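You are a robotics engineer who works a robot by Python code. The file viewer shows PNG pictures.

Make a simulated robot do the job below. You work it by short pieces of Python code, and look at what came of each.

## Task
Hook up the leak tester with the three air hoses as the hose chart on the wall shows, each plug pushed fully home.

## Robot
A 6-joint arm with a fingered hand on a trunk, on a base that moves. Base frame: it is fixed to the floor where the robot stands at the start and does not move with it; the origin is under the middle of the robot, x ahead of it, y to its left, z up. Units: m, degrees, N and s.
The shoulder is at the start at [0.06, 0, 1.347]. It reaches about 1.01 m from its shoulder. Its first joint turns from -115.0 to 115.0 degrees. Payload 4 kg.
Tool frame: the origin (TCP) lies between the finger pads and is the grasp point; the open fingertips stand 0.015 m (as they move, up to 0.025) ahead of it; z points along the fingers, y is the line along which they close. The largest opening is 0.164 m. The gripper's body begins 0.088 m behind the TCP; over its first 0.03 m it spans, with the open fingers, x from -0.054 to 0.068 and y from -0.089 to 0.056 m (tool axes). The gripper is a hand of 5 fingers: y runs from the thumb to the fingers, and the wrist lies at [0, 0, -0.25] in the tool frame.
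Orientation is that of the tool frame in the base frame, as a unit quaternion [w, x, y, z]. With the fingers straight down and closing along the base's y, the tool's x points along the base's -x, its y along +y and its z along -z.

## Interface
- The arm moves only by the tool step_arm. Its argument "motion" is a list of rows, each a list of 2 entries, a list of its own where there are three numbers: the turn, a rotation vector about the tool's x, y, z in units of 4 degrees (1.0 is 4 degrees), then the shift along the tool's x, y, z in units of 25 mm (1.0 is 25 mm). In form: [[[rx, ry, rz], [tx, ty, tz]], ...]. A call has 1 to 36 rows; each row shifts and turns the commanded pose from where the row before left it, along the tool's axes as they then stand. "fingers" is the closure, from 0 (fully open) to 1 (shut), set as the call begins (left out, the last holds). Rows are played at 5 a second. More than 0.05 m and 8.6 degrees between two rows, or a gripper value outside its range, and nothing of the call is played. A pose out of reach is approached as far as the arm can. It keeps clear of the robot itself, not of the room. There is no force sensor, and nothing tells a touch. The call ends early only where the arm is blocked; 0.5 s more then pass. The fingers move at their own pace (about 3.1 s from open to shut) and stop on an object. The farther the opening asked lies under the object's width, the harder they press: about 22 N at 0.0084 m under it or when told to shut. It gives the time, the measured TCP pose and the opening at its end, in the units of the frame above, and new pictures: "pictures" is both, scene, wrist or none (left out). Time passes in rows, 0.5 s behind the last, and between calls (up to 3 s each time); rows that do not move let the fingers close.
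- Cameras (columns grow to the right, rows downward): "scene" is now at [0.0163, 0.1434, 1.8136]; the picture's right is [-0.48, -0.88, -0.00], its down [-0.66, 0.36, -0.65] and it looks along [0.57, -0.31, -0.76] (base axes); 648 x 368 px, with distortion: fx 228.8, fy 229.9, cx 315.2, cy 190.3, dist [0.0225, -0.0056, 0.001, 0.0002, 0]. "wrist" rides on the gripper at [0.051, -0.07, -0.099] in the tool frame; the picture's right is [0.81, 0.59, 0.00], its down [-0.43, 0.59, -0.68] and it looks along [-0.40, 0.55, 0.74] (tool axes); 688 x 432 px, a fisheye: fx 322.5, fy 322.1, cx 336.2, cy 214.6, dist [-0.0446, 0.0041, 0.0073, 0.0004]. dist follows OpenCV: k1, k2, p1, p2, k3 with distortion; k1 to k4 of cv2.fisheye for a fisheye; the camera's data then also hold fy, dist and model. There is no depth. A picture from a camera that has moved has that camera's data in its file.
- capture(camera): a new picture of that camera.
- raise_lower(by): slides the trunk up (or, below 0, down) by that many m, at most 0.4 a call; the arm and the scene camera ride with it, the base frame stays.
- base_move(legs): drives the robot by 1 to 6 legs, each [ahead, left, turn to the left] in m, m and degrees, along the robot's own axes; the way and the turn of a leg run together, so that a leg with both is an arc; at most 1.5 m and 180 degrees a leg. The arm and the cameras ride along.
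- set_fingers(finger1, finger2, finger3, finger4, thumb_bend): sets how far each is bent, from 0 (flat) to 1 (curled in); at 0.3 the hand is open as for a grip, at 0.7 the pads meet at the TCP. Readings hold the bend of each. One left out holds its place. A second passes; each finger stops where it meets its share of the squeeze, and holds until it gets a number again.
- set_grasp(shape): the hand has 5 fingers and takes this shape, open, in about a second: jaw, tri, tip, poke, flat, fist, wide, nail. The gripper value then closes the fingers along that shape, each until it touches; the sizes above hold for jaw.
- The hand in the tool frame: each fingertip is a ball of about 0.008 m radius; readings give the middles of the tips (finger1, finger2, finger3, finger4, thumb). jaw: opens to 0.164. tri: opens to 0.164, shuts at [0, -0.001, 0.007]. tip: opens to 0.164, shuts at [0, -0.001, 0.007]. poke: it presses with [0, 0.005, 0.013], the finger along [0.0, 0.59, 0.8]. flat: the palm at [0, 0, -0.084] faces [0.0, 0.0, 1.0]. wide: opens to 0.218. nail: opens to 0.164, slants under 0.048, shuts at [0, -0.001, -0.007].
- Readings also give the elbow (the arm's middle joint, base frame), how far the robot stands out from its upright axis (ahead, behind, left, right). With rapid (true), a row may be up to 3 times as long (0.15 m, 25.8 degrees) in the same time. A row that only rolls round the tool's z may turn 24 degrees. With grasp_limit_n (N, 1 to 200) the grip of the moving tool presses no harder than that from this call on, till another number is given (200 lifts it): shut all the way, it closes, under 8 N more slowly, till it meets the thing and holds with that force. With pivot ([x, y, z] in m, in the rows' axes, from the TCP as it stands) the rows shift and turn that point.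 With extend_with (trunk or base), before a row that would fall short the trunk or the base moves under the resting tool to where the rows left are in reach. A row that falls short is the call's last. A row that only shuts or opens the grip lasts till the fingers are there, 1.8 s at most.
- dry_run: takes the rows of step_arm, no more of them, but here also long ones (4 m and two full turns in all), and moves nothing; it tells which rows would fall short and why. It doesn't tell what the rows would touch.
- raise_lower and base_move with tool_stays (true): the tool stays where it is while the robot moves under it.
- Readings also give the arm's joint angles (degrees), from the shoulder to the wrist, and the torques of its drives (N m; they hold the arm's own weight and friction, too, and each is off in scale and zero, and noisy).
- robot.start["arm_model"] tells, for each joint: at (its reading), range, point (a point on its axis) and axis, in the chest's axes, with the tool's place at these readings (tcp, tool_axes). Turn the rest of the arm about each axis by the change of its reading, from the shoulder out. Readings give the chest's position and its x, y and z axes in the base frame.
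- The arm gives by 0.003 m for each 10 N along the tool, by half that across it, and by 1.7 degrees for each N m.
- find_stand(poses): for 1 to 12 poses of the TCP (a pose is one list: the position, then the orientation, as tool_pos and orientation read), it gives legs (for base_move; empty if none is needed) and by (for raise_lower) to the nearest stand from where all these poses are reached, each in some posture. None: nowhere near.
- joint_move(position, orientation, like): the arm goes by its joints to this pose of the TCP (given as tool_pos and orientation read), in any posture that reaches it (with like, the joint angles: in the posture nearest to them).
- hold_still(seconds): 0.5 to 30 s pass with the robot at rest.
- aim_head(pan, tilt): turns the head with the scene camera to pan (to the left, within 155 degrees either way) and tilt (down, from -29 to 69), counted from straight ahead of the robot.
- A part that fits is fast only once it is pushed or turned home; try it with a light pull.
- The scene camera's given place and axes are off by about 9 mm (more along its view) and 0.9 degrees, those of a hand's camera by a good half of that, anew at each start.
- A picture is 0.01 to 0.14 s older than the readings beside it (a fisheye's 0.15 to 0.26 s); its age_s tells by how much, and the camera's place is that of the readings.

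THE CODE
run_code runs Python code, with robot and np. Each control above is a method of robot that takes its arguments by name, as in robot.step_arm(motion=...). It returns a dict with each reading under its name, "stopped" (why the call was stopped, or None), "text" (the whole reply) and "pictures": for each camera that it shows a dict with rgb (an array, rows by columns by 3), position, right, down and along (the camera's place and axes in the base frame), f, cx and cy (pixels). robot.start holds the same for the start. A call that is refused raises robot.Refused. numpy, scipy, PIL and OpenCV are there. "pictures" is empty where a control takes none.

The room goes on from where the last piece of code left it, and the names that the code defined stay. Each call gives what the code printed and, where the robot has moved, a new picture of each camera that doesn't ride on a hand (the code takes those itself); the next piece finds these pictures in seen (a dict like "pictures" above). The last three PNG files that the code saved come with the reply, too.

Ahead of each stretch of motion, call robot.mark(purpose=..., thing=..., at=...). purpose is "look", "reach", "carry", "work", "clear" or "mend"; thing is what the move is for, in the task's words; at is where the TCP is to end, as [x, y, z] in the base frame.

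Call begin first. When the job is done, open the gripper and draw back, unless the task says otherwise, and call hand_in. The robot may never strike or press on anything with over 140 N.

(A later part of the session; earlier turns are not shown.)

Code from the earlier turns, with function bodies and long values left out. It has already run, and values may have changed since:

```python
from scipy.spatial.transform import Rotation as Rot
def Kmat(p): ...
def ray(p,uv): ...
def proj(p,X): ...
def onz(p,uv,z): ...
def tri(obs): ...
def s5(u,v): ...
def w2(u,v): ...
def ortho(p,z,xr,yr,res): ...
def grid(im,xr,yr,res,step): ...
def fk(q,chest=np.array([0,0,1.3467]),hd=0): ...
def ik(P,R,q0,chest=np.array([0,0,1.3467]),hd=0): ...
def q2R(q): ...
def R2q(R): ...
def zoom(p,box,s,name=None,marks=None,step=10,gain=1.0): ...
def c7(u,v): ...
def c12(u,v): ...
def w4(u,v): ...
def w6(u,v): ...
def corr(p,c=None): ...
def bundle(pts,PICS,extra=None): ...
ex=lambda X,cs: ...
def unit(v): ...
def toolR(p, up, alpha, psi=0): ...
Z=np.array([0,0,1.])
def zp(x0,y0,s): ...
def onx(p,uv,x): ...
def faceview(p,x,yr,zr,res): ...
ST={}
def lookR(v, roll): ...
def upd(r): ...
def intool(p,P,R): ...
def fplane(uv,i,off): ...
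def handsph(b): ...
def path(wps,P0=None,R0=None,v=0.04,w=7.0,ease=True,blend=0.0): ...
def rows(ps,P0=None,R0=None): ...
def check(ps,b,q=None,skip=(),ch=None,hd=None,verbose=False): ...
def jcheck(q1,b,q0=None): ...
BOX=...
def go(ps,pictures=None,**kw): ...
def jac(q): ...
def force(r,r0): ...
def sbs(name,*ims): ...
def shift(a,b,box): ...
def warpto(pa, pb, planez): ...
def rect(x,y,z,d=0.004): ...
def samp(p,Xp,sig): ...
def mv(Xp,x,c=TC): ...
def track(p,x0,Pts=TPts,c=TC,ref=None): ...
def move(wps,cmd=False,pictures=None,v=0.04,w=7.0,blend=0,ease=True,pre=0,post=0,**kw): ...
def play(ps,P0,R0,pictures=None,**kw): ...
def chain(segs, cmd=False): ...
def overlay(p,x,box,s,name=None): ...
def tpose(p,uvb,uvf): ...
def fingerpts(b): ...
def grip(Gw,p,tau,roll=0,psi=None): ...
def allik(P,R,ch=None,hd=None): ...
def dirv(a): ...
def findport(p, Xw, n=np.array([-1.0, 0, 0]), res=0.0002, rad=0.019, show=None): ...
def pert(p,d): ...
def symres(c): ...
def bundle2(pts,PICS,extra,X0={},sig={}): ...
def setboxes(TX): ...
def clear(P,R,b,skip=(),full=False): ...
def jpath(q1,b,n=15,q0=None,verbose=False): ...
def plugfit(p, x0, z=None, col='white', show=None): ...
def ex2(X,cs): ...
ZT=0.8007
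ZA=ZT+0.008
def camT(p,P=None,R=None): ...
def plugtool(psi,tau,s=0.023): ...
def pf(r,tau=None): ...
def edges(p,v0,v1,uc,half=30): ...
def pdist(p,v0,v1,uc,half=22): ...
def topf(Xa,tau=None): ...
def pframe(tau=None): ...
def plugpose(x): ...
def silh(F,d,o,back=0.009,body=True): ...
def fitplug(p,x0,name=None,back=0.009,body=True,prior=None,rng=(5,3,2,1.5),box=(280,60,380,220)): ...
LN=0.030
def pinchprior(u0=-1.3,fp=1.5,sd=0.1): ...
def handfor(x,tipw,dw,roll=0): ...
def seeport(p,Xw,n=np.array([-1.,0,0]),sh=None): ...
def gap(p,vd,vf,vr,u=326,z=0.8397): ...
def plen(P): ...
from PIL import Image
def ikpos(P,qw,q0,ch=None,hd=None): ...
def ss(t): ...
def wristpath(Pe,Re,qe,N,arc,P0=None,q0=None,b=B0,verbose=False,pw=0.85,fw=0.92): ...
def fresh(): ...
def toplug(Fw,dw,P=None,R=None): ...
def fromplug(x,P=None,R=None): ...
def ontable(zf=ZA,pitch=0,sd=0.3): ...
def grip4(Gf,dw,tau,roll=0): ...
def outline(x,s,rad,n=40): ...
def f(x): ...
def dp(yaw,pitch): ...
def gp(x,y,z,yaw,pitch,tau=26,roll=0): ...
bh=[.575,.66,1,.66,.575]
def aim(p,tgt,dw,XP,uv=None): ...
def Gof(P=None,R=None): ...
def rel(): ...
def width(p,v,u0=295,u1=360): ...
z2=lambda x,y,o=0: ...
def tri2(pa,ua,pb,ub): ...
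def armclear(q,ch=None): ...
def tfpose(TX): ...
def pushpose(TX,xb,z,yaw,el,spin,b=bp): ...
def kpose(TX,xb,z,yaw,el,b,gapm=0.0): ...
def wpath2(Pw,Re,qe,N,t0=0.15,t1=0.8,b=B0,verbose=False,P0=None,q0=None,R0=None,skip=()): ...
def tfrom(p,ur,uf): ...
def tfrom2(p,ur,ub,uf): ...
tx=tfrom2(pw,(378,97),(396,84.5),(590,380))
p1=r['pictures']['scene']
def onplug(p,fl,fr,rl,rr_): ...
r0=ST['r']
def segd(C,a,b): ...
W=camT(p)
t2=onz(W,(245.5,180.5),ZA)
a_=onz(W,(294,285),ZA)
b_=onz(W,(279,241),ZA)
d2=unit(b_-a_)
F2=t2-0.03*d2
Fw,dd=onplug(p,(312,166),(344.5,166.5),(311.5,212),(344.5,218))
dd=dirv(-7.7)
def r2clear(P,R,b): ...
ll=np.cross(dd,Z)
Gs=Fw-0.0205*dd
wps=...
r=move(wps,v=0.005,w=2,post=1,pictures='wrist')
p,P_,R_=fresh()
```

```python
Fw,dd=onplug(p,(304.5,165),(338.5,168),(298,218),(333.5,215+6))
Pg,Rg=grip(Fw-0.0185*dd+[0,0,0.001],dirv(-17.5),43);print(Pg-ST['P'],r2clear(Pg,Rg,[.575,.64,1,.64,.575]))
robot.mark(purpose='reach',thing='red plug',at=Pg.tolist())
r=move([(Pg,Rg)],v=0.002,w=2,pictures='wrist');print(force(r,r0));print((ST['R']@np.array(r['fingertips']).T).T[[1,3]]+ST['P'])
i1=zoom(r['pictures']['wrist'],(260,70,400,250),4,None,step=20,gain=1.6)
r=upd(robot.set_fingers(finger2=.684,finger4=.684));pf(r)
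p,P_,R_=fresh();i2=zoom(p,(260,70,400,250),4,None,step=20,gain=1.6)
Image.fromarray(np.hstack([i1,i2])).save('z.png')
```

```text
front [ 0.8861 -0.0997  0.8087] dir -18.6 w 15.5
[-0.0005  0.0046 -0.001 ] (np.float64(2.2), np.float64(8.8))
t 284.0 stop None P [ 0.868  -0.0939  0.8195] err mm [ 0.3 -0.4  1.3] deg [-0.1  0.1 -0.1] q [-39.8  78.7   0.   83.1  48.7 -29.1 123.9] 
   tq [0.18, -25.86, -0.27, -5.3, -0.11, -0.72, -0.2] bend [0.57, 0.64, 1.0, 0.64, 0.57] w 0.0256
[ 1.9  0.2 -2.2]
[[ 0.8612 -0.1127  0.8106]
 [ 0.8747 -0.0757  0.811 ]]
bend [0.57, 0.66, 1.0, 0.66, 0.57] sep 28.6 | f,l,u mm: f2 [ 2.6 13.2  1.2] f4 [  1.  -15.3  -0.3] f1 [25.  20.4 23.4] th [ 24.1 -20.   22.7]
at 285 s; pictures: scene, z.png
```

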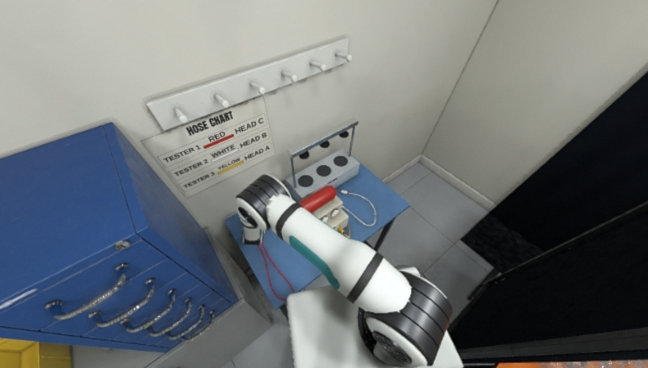

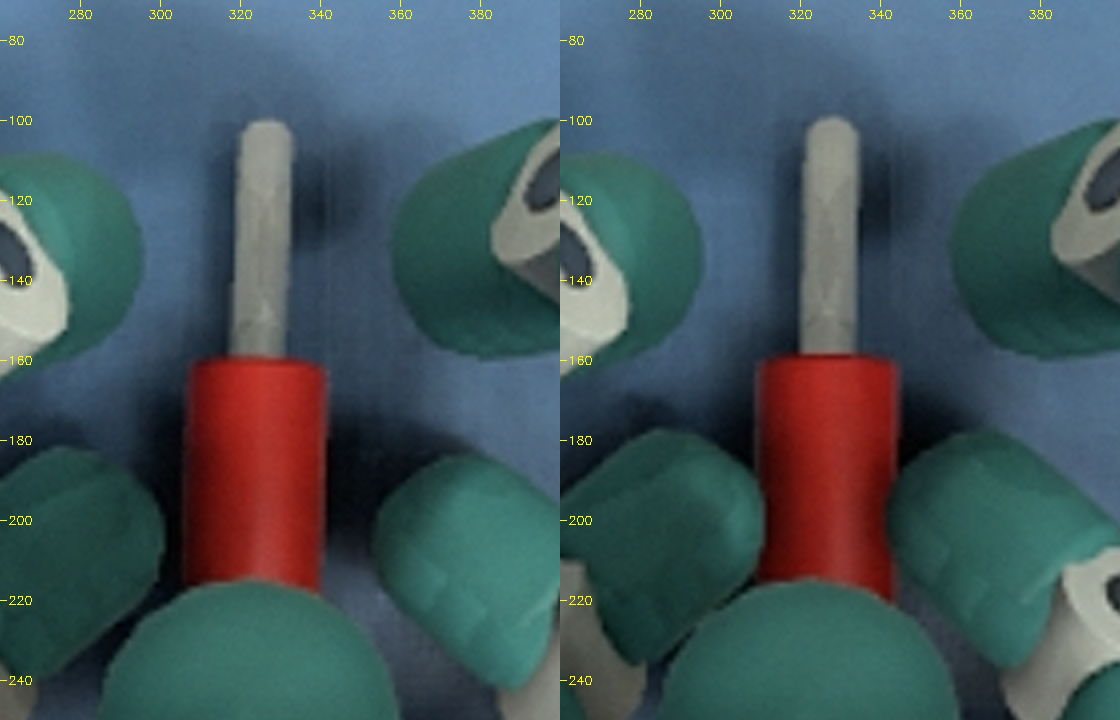

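```python
T1=list(mv(np.array([[0.597,-0.298,0.8393],[0.597,-0.358,0.8393],[0.597,-0.418,0.8393]]),tx)+[0.0005,0,0]);print(T1)
BOX['y3']=([0.50,-0.396,0.80],[0.59,-0.379,0.848])
P0,R0=ST['P'].copy(),ST['R'].copy()
WR=[gp(0.845,-0.10,0.87,-22,3,43),gp(0.70,-0.11,0.965,-35,8,43),gp(0.555,-0.135,0.975,-45,3,43),gp(0.518,-0.21,0.915,-25,0,43),gp(0.519,-0.262,0.848,-2,0,43)]
ps,P0,R0=chain([([(P0+[0,0,0.004],R0)],dict(v=0.0015,ease=False)),([(P0+[-0.002,0,0.014],R0)],dict(v=0.005,ease=False)),(WR,dict(v=0.02,w=4.5,blend=2))]);check(ps[4:],bh)
q=ST['q'];wa=9
for P,R in ps:q,e=ik(P,R,q,ST['ch'],ST['hd']);wa=min(wa,armclear(q))
print('arm',wa)
robot.mark(purpose='carry',thing='red plug to tester port 1',at=WR[-1][0].tolist())
r=play(ps[:5],P0,R0,pictures='wrist');pf(r)
zoom(r['pictures']['wrist'],(260,70,400,250),4,'z.png',step=20,gain=1.6)
```

```text
[array([ 0.5899, -0.2677,  0.8393]), array([ 0.59  , -0.3277,  0.8393]), array([ 0.5901, -0.3877,  0.8393])]
n 32 ikerr 4.7 dq 10 qend [  6.  75.   0. 138. -21. -73. 128.] clear (0.0128, 'table', 'f4', 0)
arm 0.07121510634920736
t 286.7 stop None P [ 0.8681 -0.0931  0.8291] err mm [ 1.7  0.9 -1.3] deg [-0.1  0.   0.1] q [-39.9  76.9   0.   85.1  48.6 -29.2 124.1] 
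   tq [-0.08, -26.48, -0.33, -4.96, -0.08, -0.84, -0.19] bend [0.57, 0.67, 1.0, 0.66, 0.57] w 0.0256
bend [0.57, 0.67, 1.0, 0.66, 0.57] sep 27.2 | f,l,u mm: f2 [ 1.9 13.7 -0.1] f4 [  1.3 -13.5  -0.3] f1 [25.  20.4 23.4] th [ 24.1 -20.   22.7]
at 287 s; pictures: scene, z.png
```

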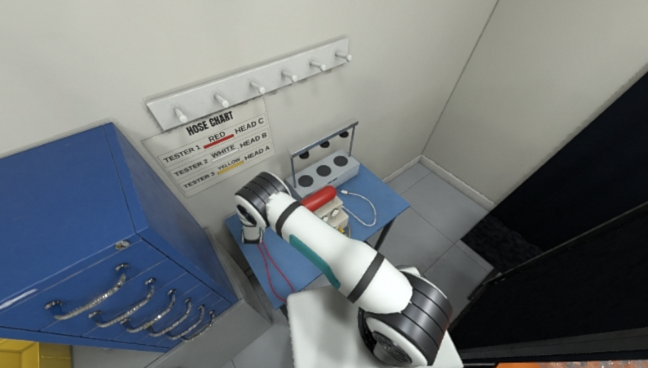

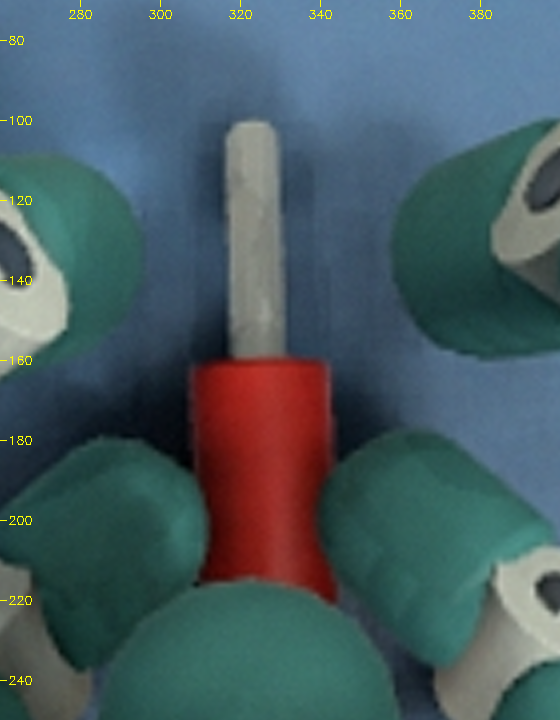

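```python
WR=[gp(0.845,-0.10,0.865,-22,3,43),gp(0.70,-0.11,0.945,-35,5,43),gp(0.56,-0.13,0.94,-42,0,43),gp(0.525,-0.205,0.88,-22,-2,43),gp(0.523,-0.262,0.845,-2,0,43)]
ps,P0,R0=chain([(WR,dict(v=0.02,w=4.5,blend=2))],cmd=True);check(ps,bh,verbose=True)
print(robot.dry_run(motion=rows(ps,P0,R0))['text'])
```

```text
0 [ 0.8602 -0.0955  0.8422] [-40.  75.   0.  88.  48. -31. 126.] 0.0 (0.0247, 'table', 'f4')
1 [ 0.852  -0.0973  0.8562] [-41.  73.   0.  91.  50. -33. 127.] 0.0 (0.0387, 'table', 'f4')
2 [ 0.8407 -0.0991  0.8705] [-42.  71.   0.  95.  51. -35. 128.] 0.0 (0.053, 'table', 'f4')
3 [ 0.8262 -0.1006  0.8823] [-43.  68.   0.  98.  52. -37. 129.] 0.0 (0.0648, 'table', 'f4')
4 [ 0.8096 -0.1017  0.8922] [-44.  66.   0. 102.  53. -38. 131.] 0.0 (0.0748, 'table', 'f4')
5 [ 0.7925 -0.1029  0.9016] [-45.  64.   0. 105.  55. -40. 132.] 0.0 (0.078, 'tup', 'f2')
6 [ 0.7754 -0.104   0.9111] [-46.  62.   0. 108.  56. -41. 133.] 0.0 (0.0733, 'tup', 'f1')
7 [ 0.7583 -0.1051  0.9205] [-47.  60.   0. 112.  58. -43. 135.] 0.0 (0.0709, 'tup', 'f1')
8 [ 0.7412 -0.1063  0.9299] [-48.  59.   0. 115.  60. -44. 136.] 0.0 (0.0703, 'tup', 'f1')
9 [ 0.724  -0.1074  0.939 ] [-50.  57.   0. 117.  62. -45. 137.] 0.0 (0.0694, 'tup', 'f1')
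10 [ 0.7065 -0.1089  0.9465] [-51.  55.   0. 120.  64. -46. 138.] 0.0 (0.0685, 'tup', 'f1')
11 [ 0.6883 -0.1109  0.9508] [-52.  54.   0. 123.  65. -46. 140.] 0.0 (0.0667, 'tup', 'f1')
12 [ 0.6693 -0.1134  0.952 ] [-53.  53.   0. 125.  65. -46. 142.] 0.0 (0.0641, 'tup', 'f1')
13 [ 0.6501 -0.1161  0.9516] [-54.  52.   0. 128.  66. -46. 144.] 0.0 (0.0611, 'tup', 'f1')
14 [ 0.6307 -0.119   0.951 ] [-55.  52.   0. 130.  66. -46. 147.] 0.0 (0.0579, 'tup', 'f1')
15 [ 0.6114 -0.1218  0.9503] [-56.  52.   0. 132.  67. -46. 149.] 0.0 (0.055, 'tup', 'f1')
16 [ 0.5923 -0.1248  0.9494] [-57.  51.   0. 135.  67. -46. 152.] 0.0 (0.0562, 'tup', 'f1')
17 [ 0.5747 -0.1293  0.9472] [-58.  51.   0. 136.  67. -46. 155.] 0.0 (0.061, 'tup', 'f1')
18 [ 0.5608 -0.137   0.9419] [-58.  52.   0. 138.  64. -47. 158.] 0.0 (0.0646, 'tup', 'f1')
19 [ 0.5512 -0.1487  0.933 ] [-56.  55.   0. 141.  55. -50. 162.] 0.0 (0.0634, 'tlow', 'f1')
20 [ 0.544  -0.1626  0.922 ] [-52.  58.   0. 142.  46. -54. 165.] 0.0 (0.052, 'tlow', 'f1')
21 [ 0.5373 -0.177   0.9106] [-47.  61.   0. 143.  38. -59. 166.] 0.0 (0.0436, 'tlow', 'f1')
22 [ 0.5312 -0.1912  0.8995] [-41.  64.   0. 143.  29. -64. 164.] 0.0 (0.0363, 'tlow', 'th')
23 [ 0.5266 -0.205   0.8893] [-34.  67.   0. 143.  21. -69. 160.] 0.0 (0.0289, 'tlow', 'th')
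24 [ 0.5242 -0.218   0.8805] [-26.  70.   0. 143.  12. -73. 154.] 0.0 (0.0264, 'tlow', 'th')
25 [ 0.5234 -0.2307  0.8726] [-17.  72.   0. 142.   3. -76. 147.] 0.0 (0.0275, 'tlow', 'th')
26 [ 0.5229 -0.2428  0.8652] [ -7.  74.   0. 140.  -6. -76. 139.] 0.0 (0.0293, 'tlow', 'th')
27 [ 0.5224 -0.2534  0.8587] [  1.  75.   0. 139. -15. -74. 132.] 0.0 (0.0312, 'tlow', 'th')
28 [ 0.5221 -0.262   0.8535] [  6.  75.   0. 137. -20. -73. 128.] 0.0 (0.0323, 'tlow', 'th')
n 29 ikerr 0.0 dq 9 qend [  6.  75.   0. 137. -20. -73. 128.] clear (0.0247, 'table', 'f4', 0)
would fall short: row 20, 21, 22, 23, 24, 25, 26, 27, 28, 29 (row 20: the arm would meet the robot's body; short by 0.015 m and 3.0 degrees; another posture of the arm reaches the last pose; with extend_with the robot looks for a place from which the rows are in reach)
fingertips at the last pose, as now bent (base frame): [[0.546, -0.284, 0.869], [0.523, -0.275, 0.846], [0.506, -0.262, 0.902], [0.524, -0.249, 0.845], [0.547, -0.243, 0.869]]
at 287 s; pictures: scene
```

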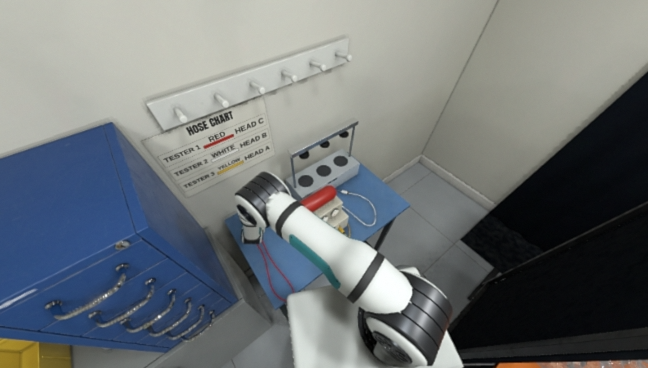

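```python
W=corr(p1);H=Rot.from_euler('z',ST['hd'],degrees=True).as_matrix()
for z in(1.2,1.245):print(z,(onz(W,(288,294),z)-ST['ch'])@H)
def trial(WR,**k):
    ps,P0,R0=chain([(WR,dict(v=0.02,w=4.5,blend=2))],cmd=True);check(ps,bh);t=robot.dry_run(motion=rows(ps,P0,R0))['text'];print(t.split('\n')[0][:200]);return ps,P0,R0
WR=[gp(0.845,-0.10,0.865,-22,3,43),gp(0.70,-0.11,0.94,-32,0,43),gp(0.57,-0.125,0.935,-38,-12,43),gp(0.528,-0.20,0.885,-24,-16,43),gp(0.523,-0.245,0.858,-8,-8,43),gp(0.523,-0.264,0.843,0,0,43)]
ps,P0,R0=trial(WR)
for i in range(16,len(ps),2):print(i,((ps[i][0]-0.25*ps[i][1][:,2]-ST['ch'])@H).round(3))
```

```text
1.2 [ 0.1691  0.2113 -0.1445]
1.245 [ 0.1578  0.2082 -0.0995]
n 30 ikerr 0.0 dq 8 qend [  8.  75.   0. 137. -23. -71. 126.] clear (0.0212, 'tlow', 'th', 23)
every row is in reach
16 [ 0.253  0.232 -0.191]
18 [ 0.245  0.197 -0.197]
20 [ 0.246  0.151 -0.212]
22 [ 0.251  0.108 -0.228]
24 [ 0.243  0.065 -0.251]
26 [ 0.239  0.025 -0.274]
28 [ 0.23  -0.012 -0.302]
at 287 s; pictures: scene
```

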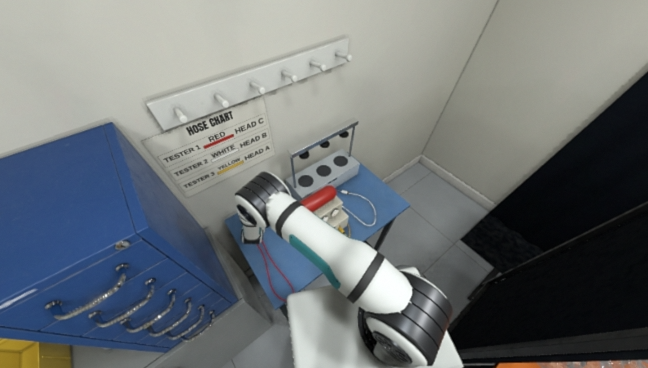

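```python
robot.mark(purpose='carry',thing='red plug to tester port 1',at=ps[-1][0].tolist())
r=play(ps+[ps[-1]],P0,R0,pictures='both');pf(r)
p,P_,R_=fresh();print(P_-ST['P']);ST['P']=0.5*(ST['P']+P_)
Image.fromarray(p['rgb']).resize((1376,864),Image.LANCZOS).save('w.png')
p1=r['pictures']['scene'];zoom(p1,(220,170,400,330),6,'s.png',step=10)
x,_=fitplug(p,[19,0,0,0,3],'z.png',prior=pinchprior(),back=0.009,box=(270,30,390,235));XP=x
```

```text
t 293.2 stop None P [ 0.5219 -0.264   0.852 ] err mm [-0.2  0.   0.5] deg [-0.3  0.1  0.1] q [  6.4  74.6   0.  137.1 -21.9 -71.5 126.9] 
   tq [-0.14, -17.77, -0.28, 3.39, -0.22, -0.77, -0.14] bend [0.57, 0.67, 1.0, 0.66, 0.57] w 0.0256
bend [0.57, 0.67, 1.0, 0.66, 0.57] sep 27.2 | f,l,u mm: f2 [ 1.9 13.7 -0.1] f4 [  1.3 -13.5  -0.3] f1 [25.  20.4 23.4] th [ 24.1 -20.   22.7]
[-0.001   0.0008  0.0006]
plug f,l,u,yaw,pitch [20.2 -1.  -5.6 -2.8  9.8] sd [0.2 0.  0.6 0.2 0.7] tip [49.7 -2.4 -0.5] rms 11.3
at 293 s; pictures: scene, w.png, s.png, z.png
```

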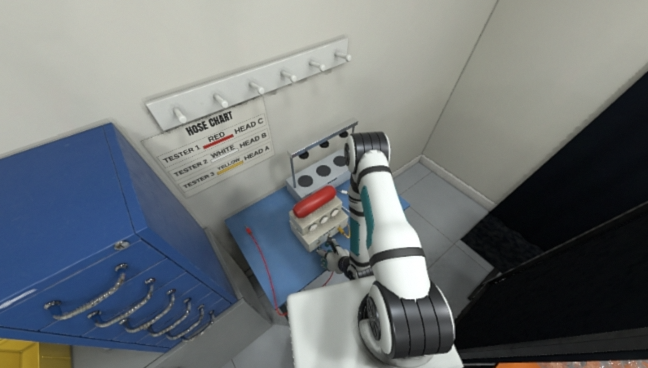

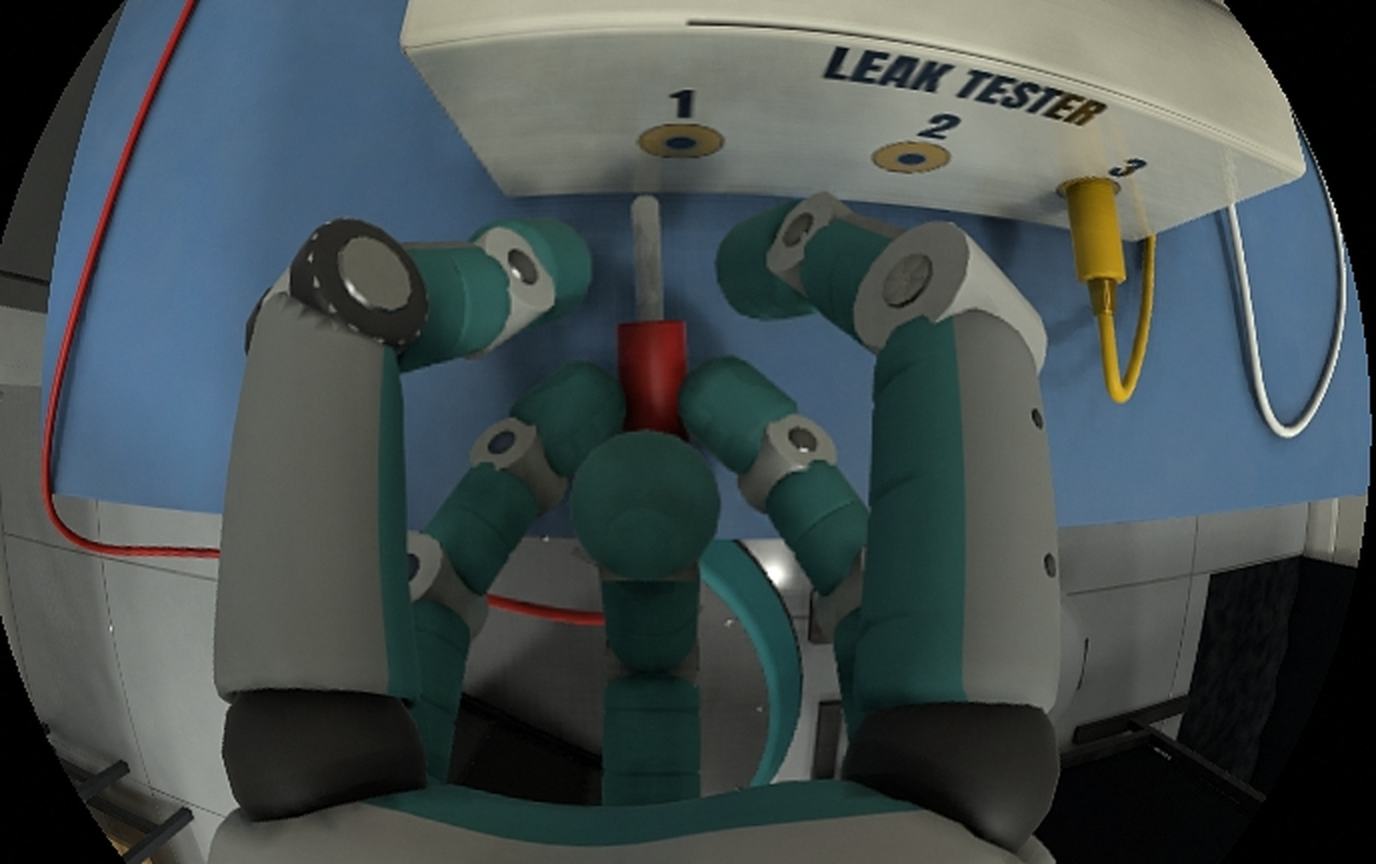

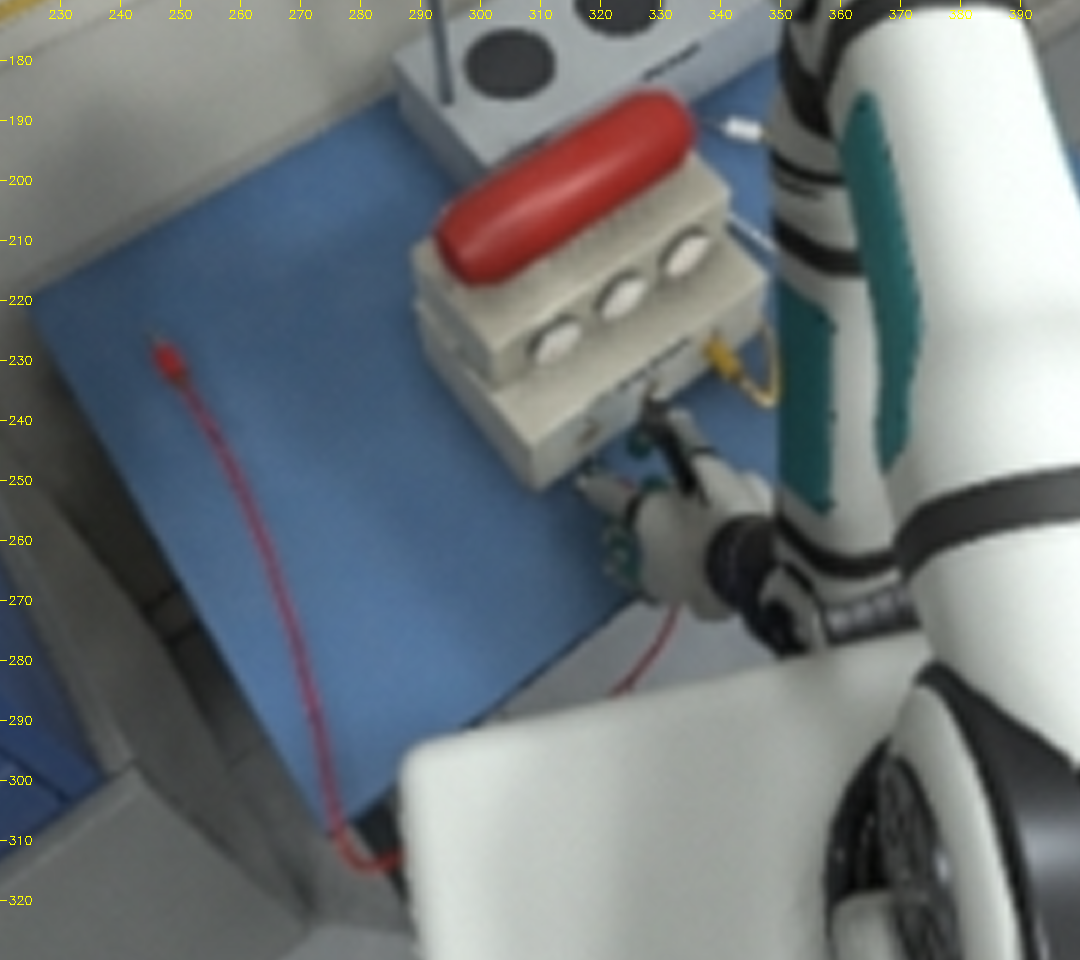

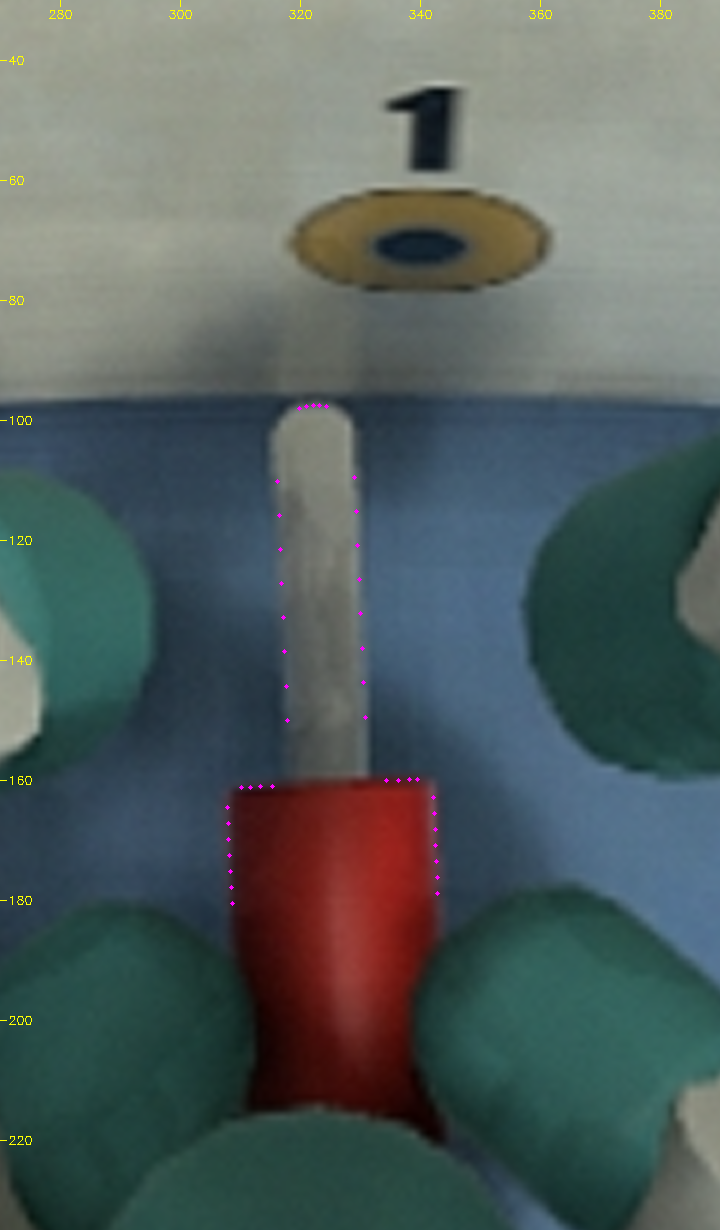

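```python
def fit2(p,x0,u0=-1.3,fp=1.5,tip=None,**k):
    # repeat the prior so that the robust loss cannot drop it
    pr=lambda x:np.repeat((x[2]-(x[0]-fp)*np.tan(np.radians(x[4]))-u0)/0.8,200)
    return fitplug(p,x0,'z.png',prior=pr,back=0.009,**k)[0]
XP=fit2(p,[19,-1,1,-2.8,7],box=(270,30,390,235))
dT=dirv(0);lT=np.cross(Z,dT);tgt=T1[0].copy()
Xz=aim(p,tgt,dT,XP,uv=(340,71.2))
W=camT(p);e1,e2=onz(W,(255,97.5),ZT),onz(W,(385,97.0),ZT);print(e1,e2,np.degrees(np.arctan2(*(e1-e2)[[1,0]]))-90,'port2',onz(W,(455.5,79.5),0.8393))
print(track(p1,tx))
```

```text
plug f,l,u,yaw,pitch [18.7 -0.7  0.  -3.2  4.4] sd [0.  0.1 0.1 0.2 0.3] tip [48.6 -2.4  2.3] rms 0.6
port by height [ 0.5881 -0.2695  0.8393] tip [ 0.5709 -0.2612  0.8461] | port-tip along,right,up mm [17.2  8.4 -6.8] | plug yaw,pitch off -3.3 4.3
[ 0.5894 -0.2179  0.8007] [ 0.5894 -0.2981  0.8007] -0.01535525106937996 port2 [ 0.5882 -0.3299  0.8393]
[-8.4 26.7 -1.1]
at 293 s; pictures: z.png
```

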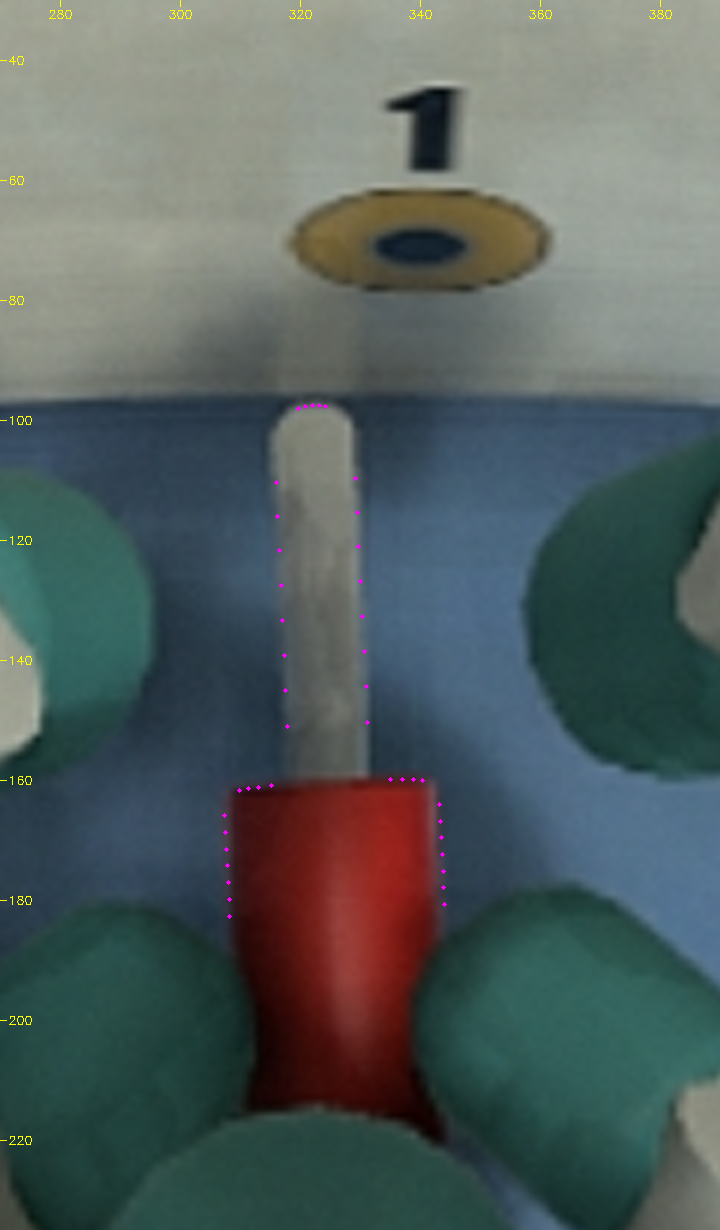

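```python
XP=fit2(p,[19,-1,-1,-3,6],u0=-2.6,box=(270,30,390,235))
tgt=np.array([0.5883,-0.2695,0.8393]);ROLL=0
Pa,Ra=handfor(XP,tgt-0.003*dT+[0,0.0006,0.0005],dT,ROLL)
robot.mark(purpose='work',thing='red plug into tester port 1',at=(Pa+0.014*dT).tolist())
ps,P0,R0=chain([([(Pa-0.005*dT,Ra),(Pa,Ra)],dict(v=0.004,w=2))]);check(ps,bh)
r=play(ps+[ps[-1]],P0,R0,pictures='wrist')
p,P_,R_=fresh();print(P_-ST['P']);ST['P']=0.5*(ST['P']+P_)
XP=fit2(p,XP,u0=-2.6,box=(280,60,380,180))
F,d=fromplug(XP);print((tgt-F-d*LN)*1000,d)
```

```text
plug f,l,u,yaw,pitch [19.  -0.8 -1.  -3.1  5.3] sd [0.  0.1 0.1 0.2 0.3] tip [48.8 -2.4  1.8] rms 0.5
n 6 ikerr 0.0 dq 2 qend [  1.  70.   0. 136. -15. -63. 132.] clear (0.0165, 'tlow', 'th', 5)
t 294.9 stop None P [ 0.5357 -0.2698  0.8498] err mm [-0.7 -1.2 -1.2] deg [ 0.2  0.2 -0.1] q [  0.9  69.9   0.  136.6 -15.5 -62.7 132.7] 
   tq [0.44, -18.25, -0.4, 2.48, -0.26, -0.68, -0.18] bend [0.57, 0.67, 1.0, 0.66, 0.57] w 0.0256
[-0.0009  0.0009  0.003 ]
plug f,l,u,yaw,pitch [19.  -0.8 -1.  -3.3  5.4] sd [0.  0.1 0.1 0.2 0.3] tip [48.8 -2.5  1.8] rms 0.5
[ 4.1292  0.071  -0.6705] [ 1.      0.0013 -0.0021]
at 295 s; pictures: scene, z.png
```

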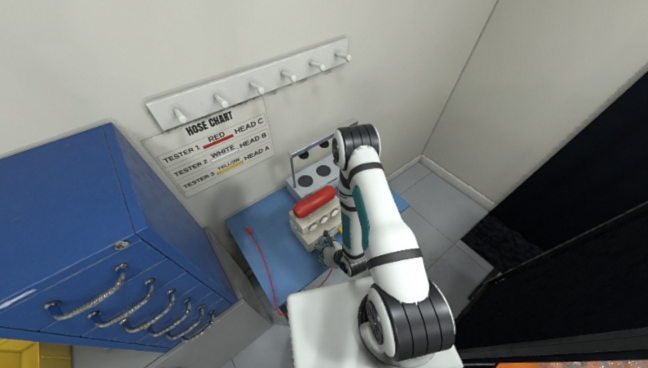

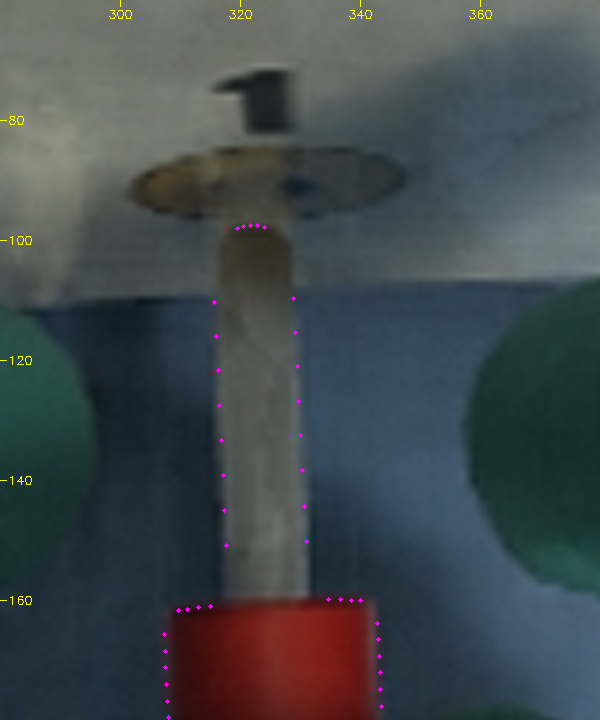

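```python
P0,R0=ST['Pc'],ST['Rc'];r0=ST['r'];c=-0.0010*lT
ps,P0,R0=chain([([(P0+c+0.001*dT,R0)],dict(v=0.0015,ease=False)),([(P0+c+0.0152*dT,R0)],dict(v=0.0016,ease=False))],cmd=True)
r=play(ps,P0,R0,pictures='wrist');pf(r);print(force(r,r0),rel())
p,P_,R_=fresh();zoom(p,(270,70,390,235),6,'z.png',step=10,gain=1.7)
```

```text
t 297.4 stop None P [ 0.5527 -0.271   0.8516] err mm [ 1.1 -1.4  0.6] deg [ 0.2  0.3 -0.1] q [ -0.6  68.9   0.  135.1 -14.9 -60.3 134.1] 
   tq [0.55, -18.53, -0.38, 0.38, -0.21, -1.15, -0.21] bend [0.57, 0.67, 1.0, 0.67, 0.57] w 0.0257
bend [0.57, 0.67, 1.0, 0.67, 0.57] sep 27.2 | f,l,u mm: f2 [ 1.1 13.7  0.8] f4 [  2.7 -13.4   2.1] f1 [25.  20.4 23.4] th [ 24.1 -20.   22.7]
[ 3.6 -0.9 -2.4] [-35.5  -1.5   3.8]
at 297 s; pictures: scene, z.png
```

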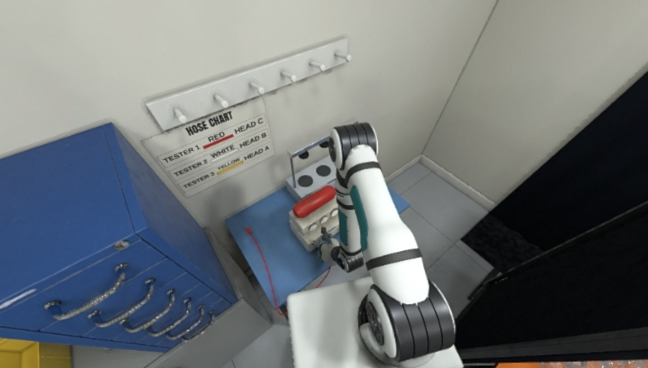

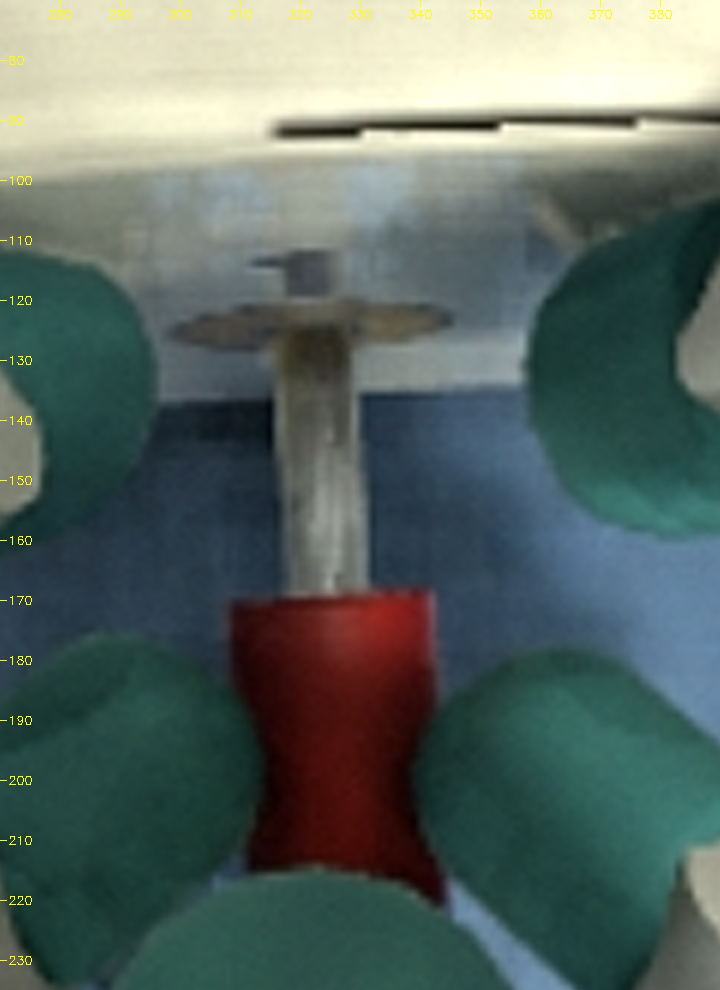

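```python
r=upd(robot.set_fingers(finger1=.635,finger2=.635,finger4=.635,thumb_bend=.635))
Gn=Gof();print(rel())
Gw=np.array([tgt[0]-0.0570,tgt[1]-0.0002,tgt[2]-0.0018])
Pb,Rb=grip(Gw,dirv(-1),46)
robot.mark(purpose='work',thing='red plug: fingertips behind its shoulder',at=Pb.tolist())
r=move([(Pb,Rb)],v=0.005,w=2.5,post=1,pictures='wrist',grasp_limit_n=200);pf(r);print(rel())
p,P_,R_=fresh();print(P_-ST['P']);ST['P']=0.5*(ST['P']+P_);print(rel())
zoom(p,(260,50,400,235),5.5,'z.png',step=10,gain=1.6)
```

```text
[-35.3  -2.9   2.4]
t 300.5 stop None P [ 0.5285 -0.2672  0.8478] err mm [-1.5  2.5  1.9] deg [-0.1  0.  -0.2] q [  7.   77.3   0.  135.  -22.6 -74.9 127.4] 
   tq [-0.1, -17.67, -0.39, 3.9, -0.24, -0.75, -0.12] bend [0.63, 0.63, 1.0, 0.63, 0.63] w 0.0115
bend [0.63, 0.63, 1.0, 0.63, 0.63] sep 43.9 | f,l,u mm: f2 [-2.  22.6 -1.3] f4 [ -0.1 -21.3  -1.2] f1 [18.1 13.8 15.6] th [ 16.5 -13.3  15.3]
[-58.5   2.3   0.1]
[-0.0015  0.0003 -0.0001]
[-59.2   2.4   0.1]
at 300 s; pictures: scene, z.png
```

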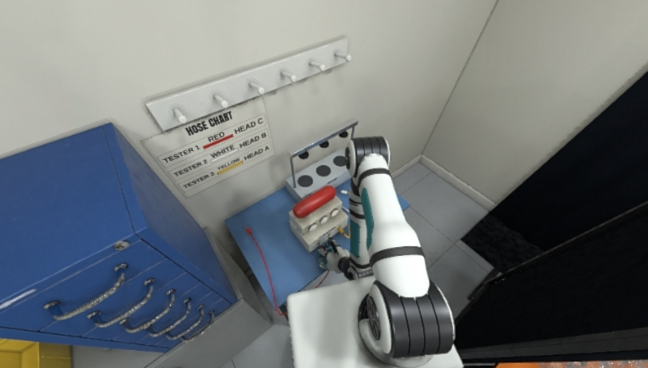

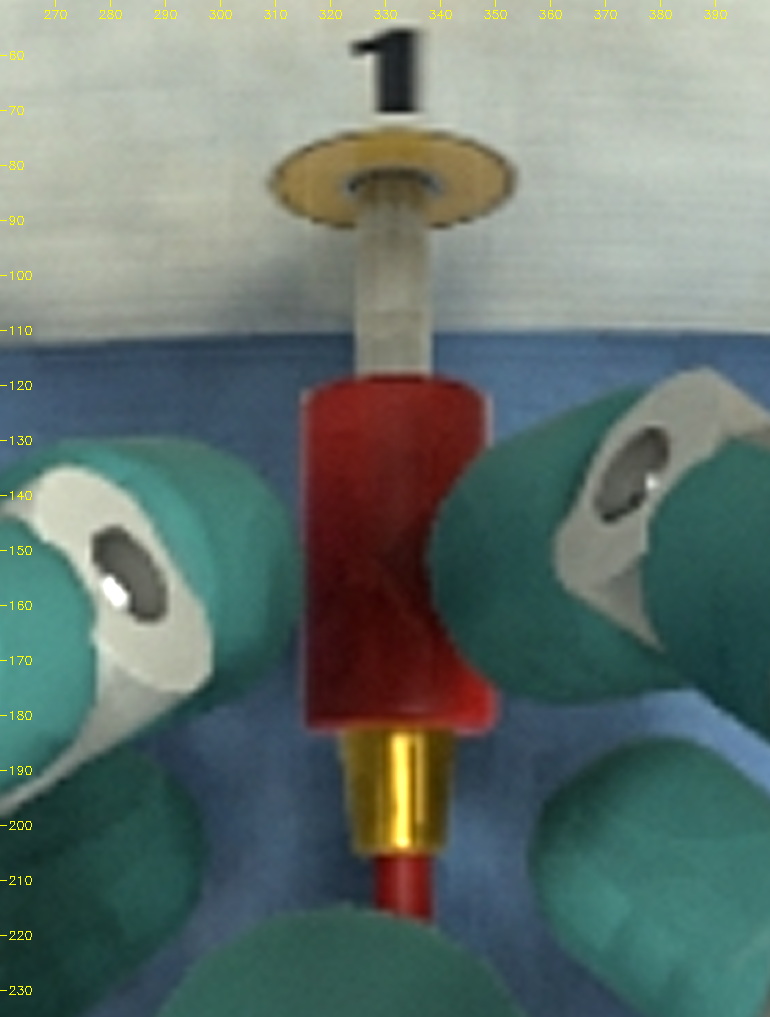

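```python
r=move([(ST['Pc']-0.0014*lT-0.0019*Z+0.0008*dT,ST['Rc'])],cmd=True,v=0.0014,ease=False);print(rel())
r=upd(robot.set_fingers(finger2=.692,finger4=.692));pf(r);r0=r;print(rel())
p,P_,R_=fresh();zoom(p,(260,60,400,235),5.5,'z.png',step=10,gain=1.6)
```

```text
t 301.2 stop None P [ 0.5304 -0.2693  0.8444] err mm [-0.4  1.8  0.4] deg [-0.1  0.  -0.2] q [  7.3  77.5   0.  134.4 -22.8 -74.6 127.4] 
   tq [0.47, -17.02, -0.37, 3.44, -0.36, -0.75, -0.12] bend [0.63, 0.63, 1.0, 0.63, 0.63] w 0.0115
[-56.6   0.2  -3.3]
bend [0.63, 0.68, 1.0, 0.68, 0.63] sep 21.7 | f,l,u mm: f2 [ 2.2 10.2  0.2] f4 [  1.1 -11.4   1.3] f1 [18.1 13.8 15.6] th [ 16.5 -13.3  15.3]
[-56.8   0.3  -3.4]
at 303 s; pictures: scene, z.png
```

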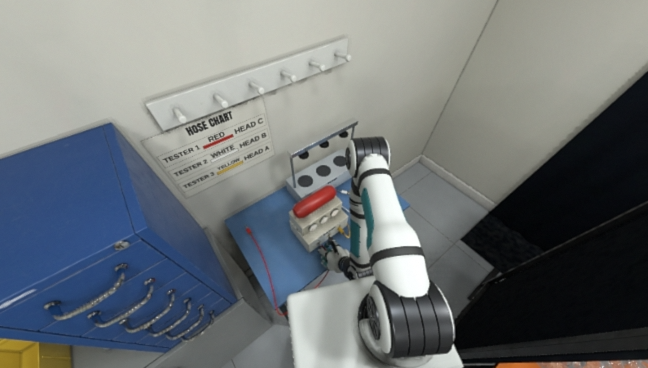

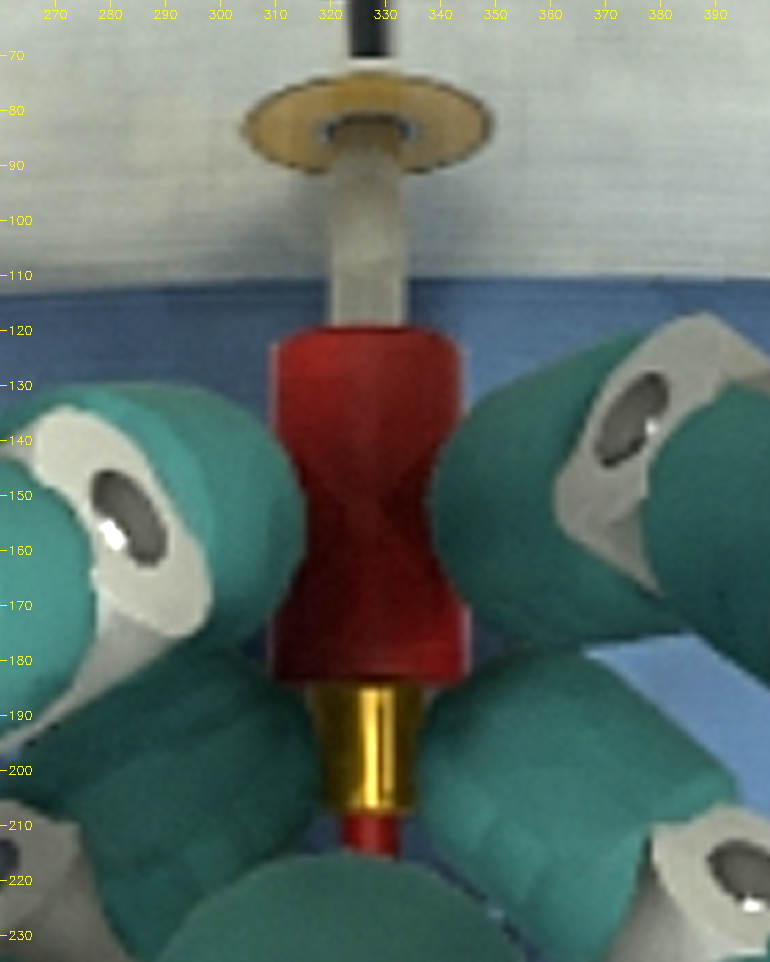

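```python
robot.mark(purpose='work',thing='red plug: push home in tester port 1',at=(ST['P']+0.024*dT).tolist())
r=move([(ST['Pc']+0.031*dT+0.0022*Z,ST['Rc'])],cmd=True,v=0.003,post=1,pictures='wrist');pf(r);print(force(r,r0),rel())
p,P_,R_=fresh();zoom(p,(260,80,400,235),6,'z.png',step=10,gain=1.7)
```

```text
t 305.8 stop None P [ 0.5552 -0.2689  0.8472] err mm [-6.6  2.2  1. ] deg [ 0.2  0.6 -0.2] q [  2.7  74.9   0.  133.  -19.8 -71.1 131.3] 
   tq [-1.95, -23.34, -0.26, -3.31, -1.56, -2.92, -0.21] bend [0.63, 0.68, 1.0, 0.68, 0.63] w 0.0115
bend [0.63, 0.68, 1.0, 0.68, 0.63] sep 20.6 | f,l,u mm: f2 [-1.7 10.6 -2.2] f4 [-1.  -9.9 -0.9] f1 [18.1 13.8 15.6] th [ 16.5 -13.3  15.3]
[15.7  2.7 -2.8] [-31.8   0.6  -0.5]
at 306 s; pictures: scene, z.png
```

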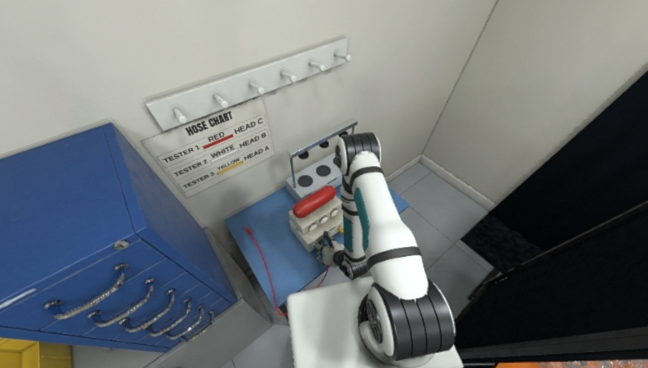

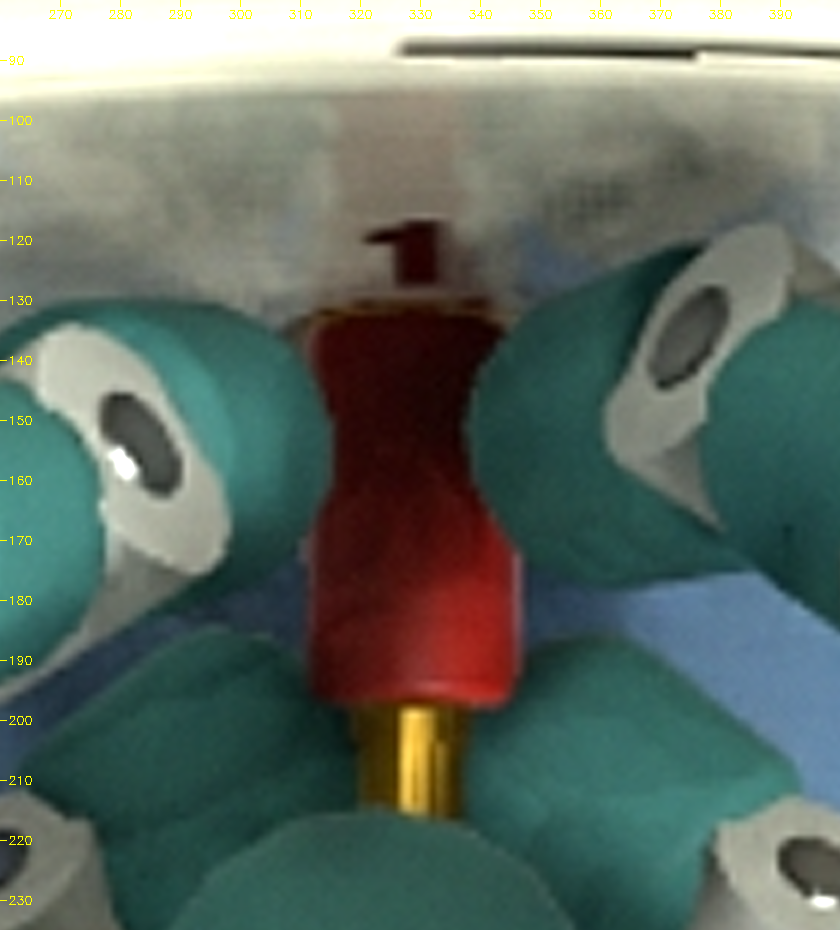

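```python
r=move([(ST['Pc']+0.003*dT+0.0005*Z,ST['Rc'])],cmd=True,v=0.0015,ease=False,pictures='wrist');print(force(r,r0),rel())
i1=zoom(r['pictures']['wrist'],(280,80,380,235),5,None,step=10,gain=1.7)
robot.mark(purpose='work',thing='red plug in tester port 1: light pull',at=(ST['P']-0.010*dT).tolist())
r=move([(ST['Pc']-0.020*dT-0.001*Z,ST['Rc'])],cmd=True,v=0.004,post=1,pictures='both');pf(r);print(force(r,r0),rel())
p,P_,R_=fresh();i2=zoom(p,(280,80,380,235),5,None,step=10,gain=1.7);Image.fromarray(np.hstack([i1,i2])).save('z.png')
p1=r['pictures']['scene'];zoom(p1,(220,170,400,330),6,'s.png',step=10)
```

```text
t 306.9 stop None P [ 0.5548 -0.2688  0.8476] err mm [-10.    2.3   0.9] deg [ 0.1  0.8 -0.3] q [  2.5  74.6   0.  133.1 -19.6 -70.7 131.5] 
   tq [-2.6, -26.04, -0.33, -6.31, -1.74, -3.95, -0.21] bend [0.63, 0.67, 1.0, 0.68, 0.63] w 0.0115
[21.7  2.7 -2.9] [-32.3   0.7  -0.1]
t 308.7 stop None P [ 0.5448 -0.2707  0.8458] err mm [0.  0.4 0.1] deg [-0.   0.1 -0.2] q [  4.8  76.3   0.  133.5 -21.2 -73.1 129.4] 
   tq [0.31, -16.9, -0.31, 4.71, -0.48, -0.85, -0.2] bend [0.63, 0.69, 1.0, 0.69, 0.63] w 0.0115
bend [0.63, 0.69, 1.0, 0.69, 0.63] sep 17.9 | f,l,u mm: f2 [1.1 8.7 1.7] f4 [-0.3 -9.1  0.4] f1 [18.1 13.8 15.6] th [ 16.5 -13.3  15.3]
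[-1.9  0.8  1.3] [-42.2  -1.2  -1.9]
at 309 s; pictures: scene, z.png, s.png
```

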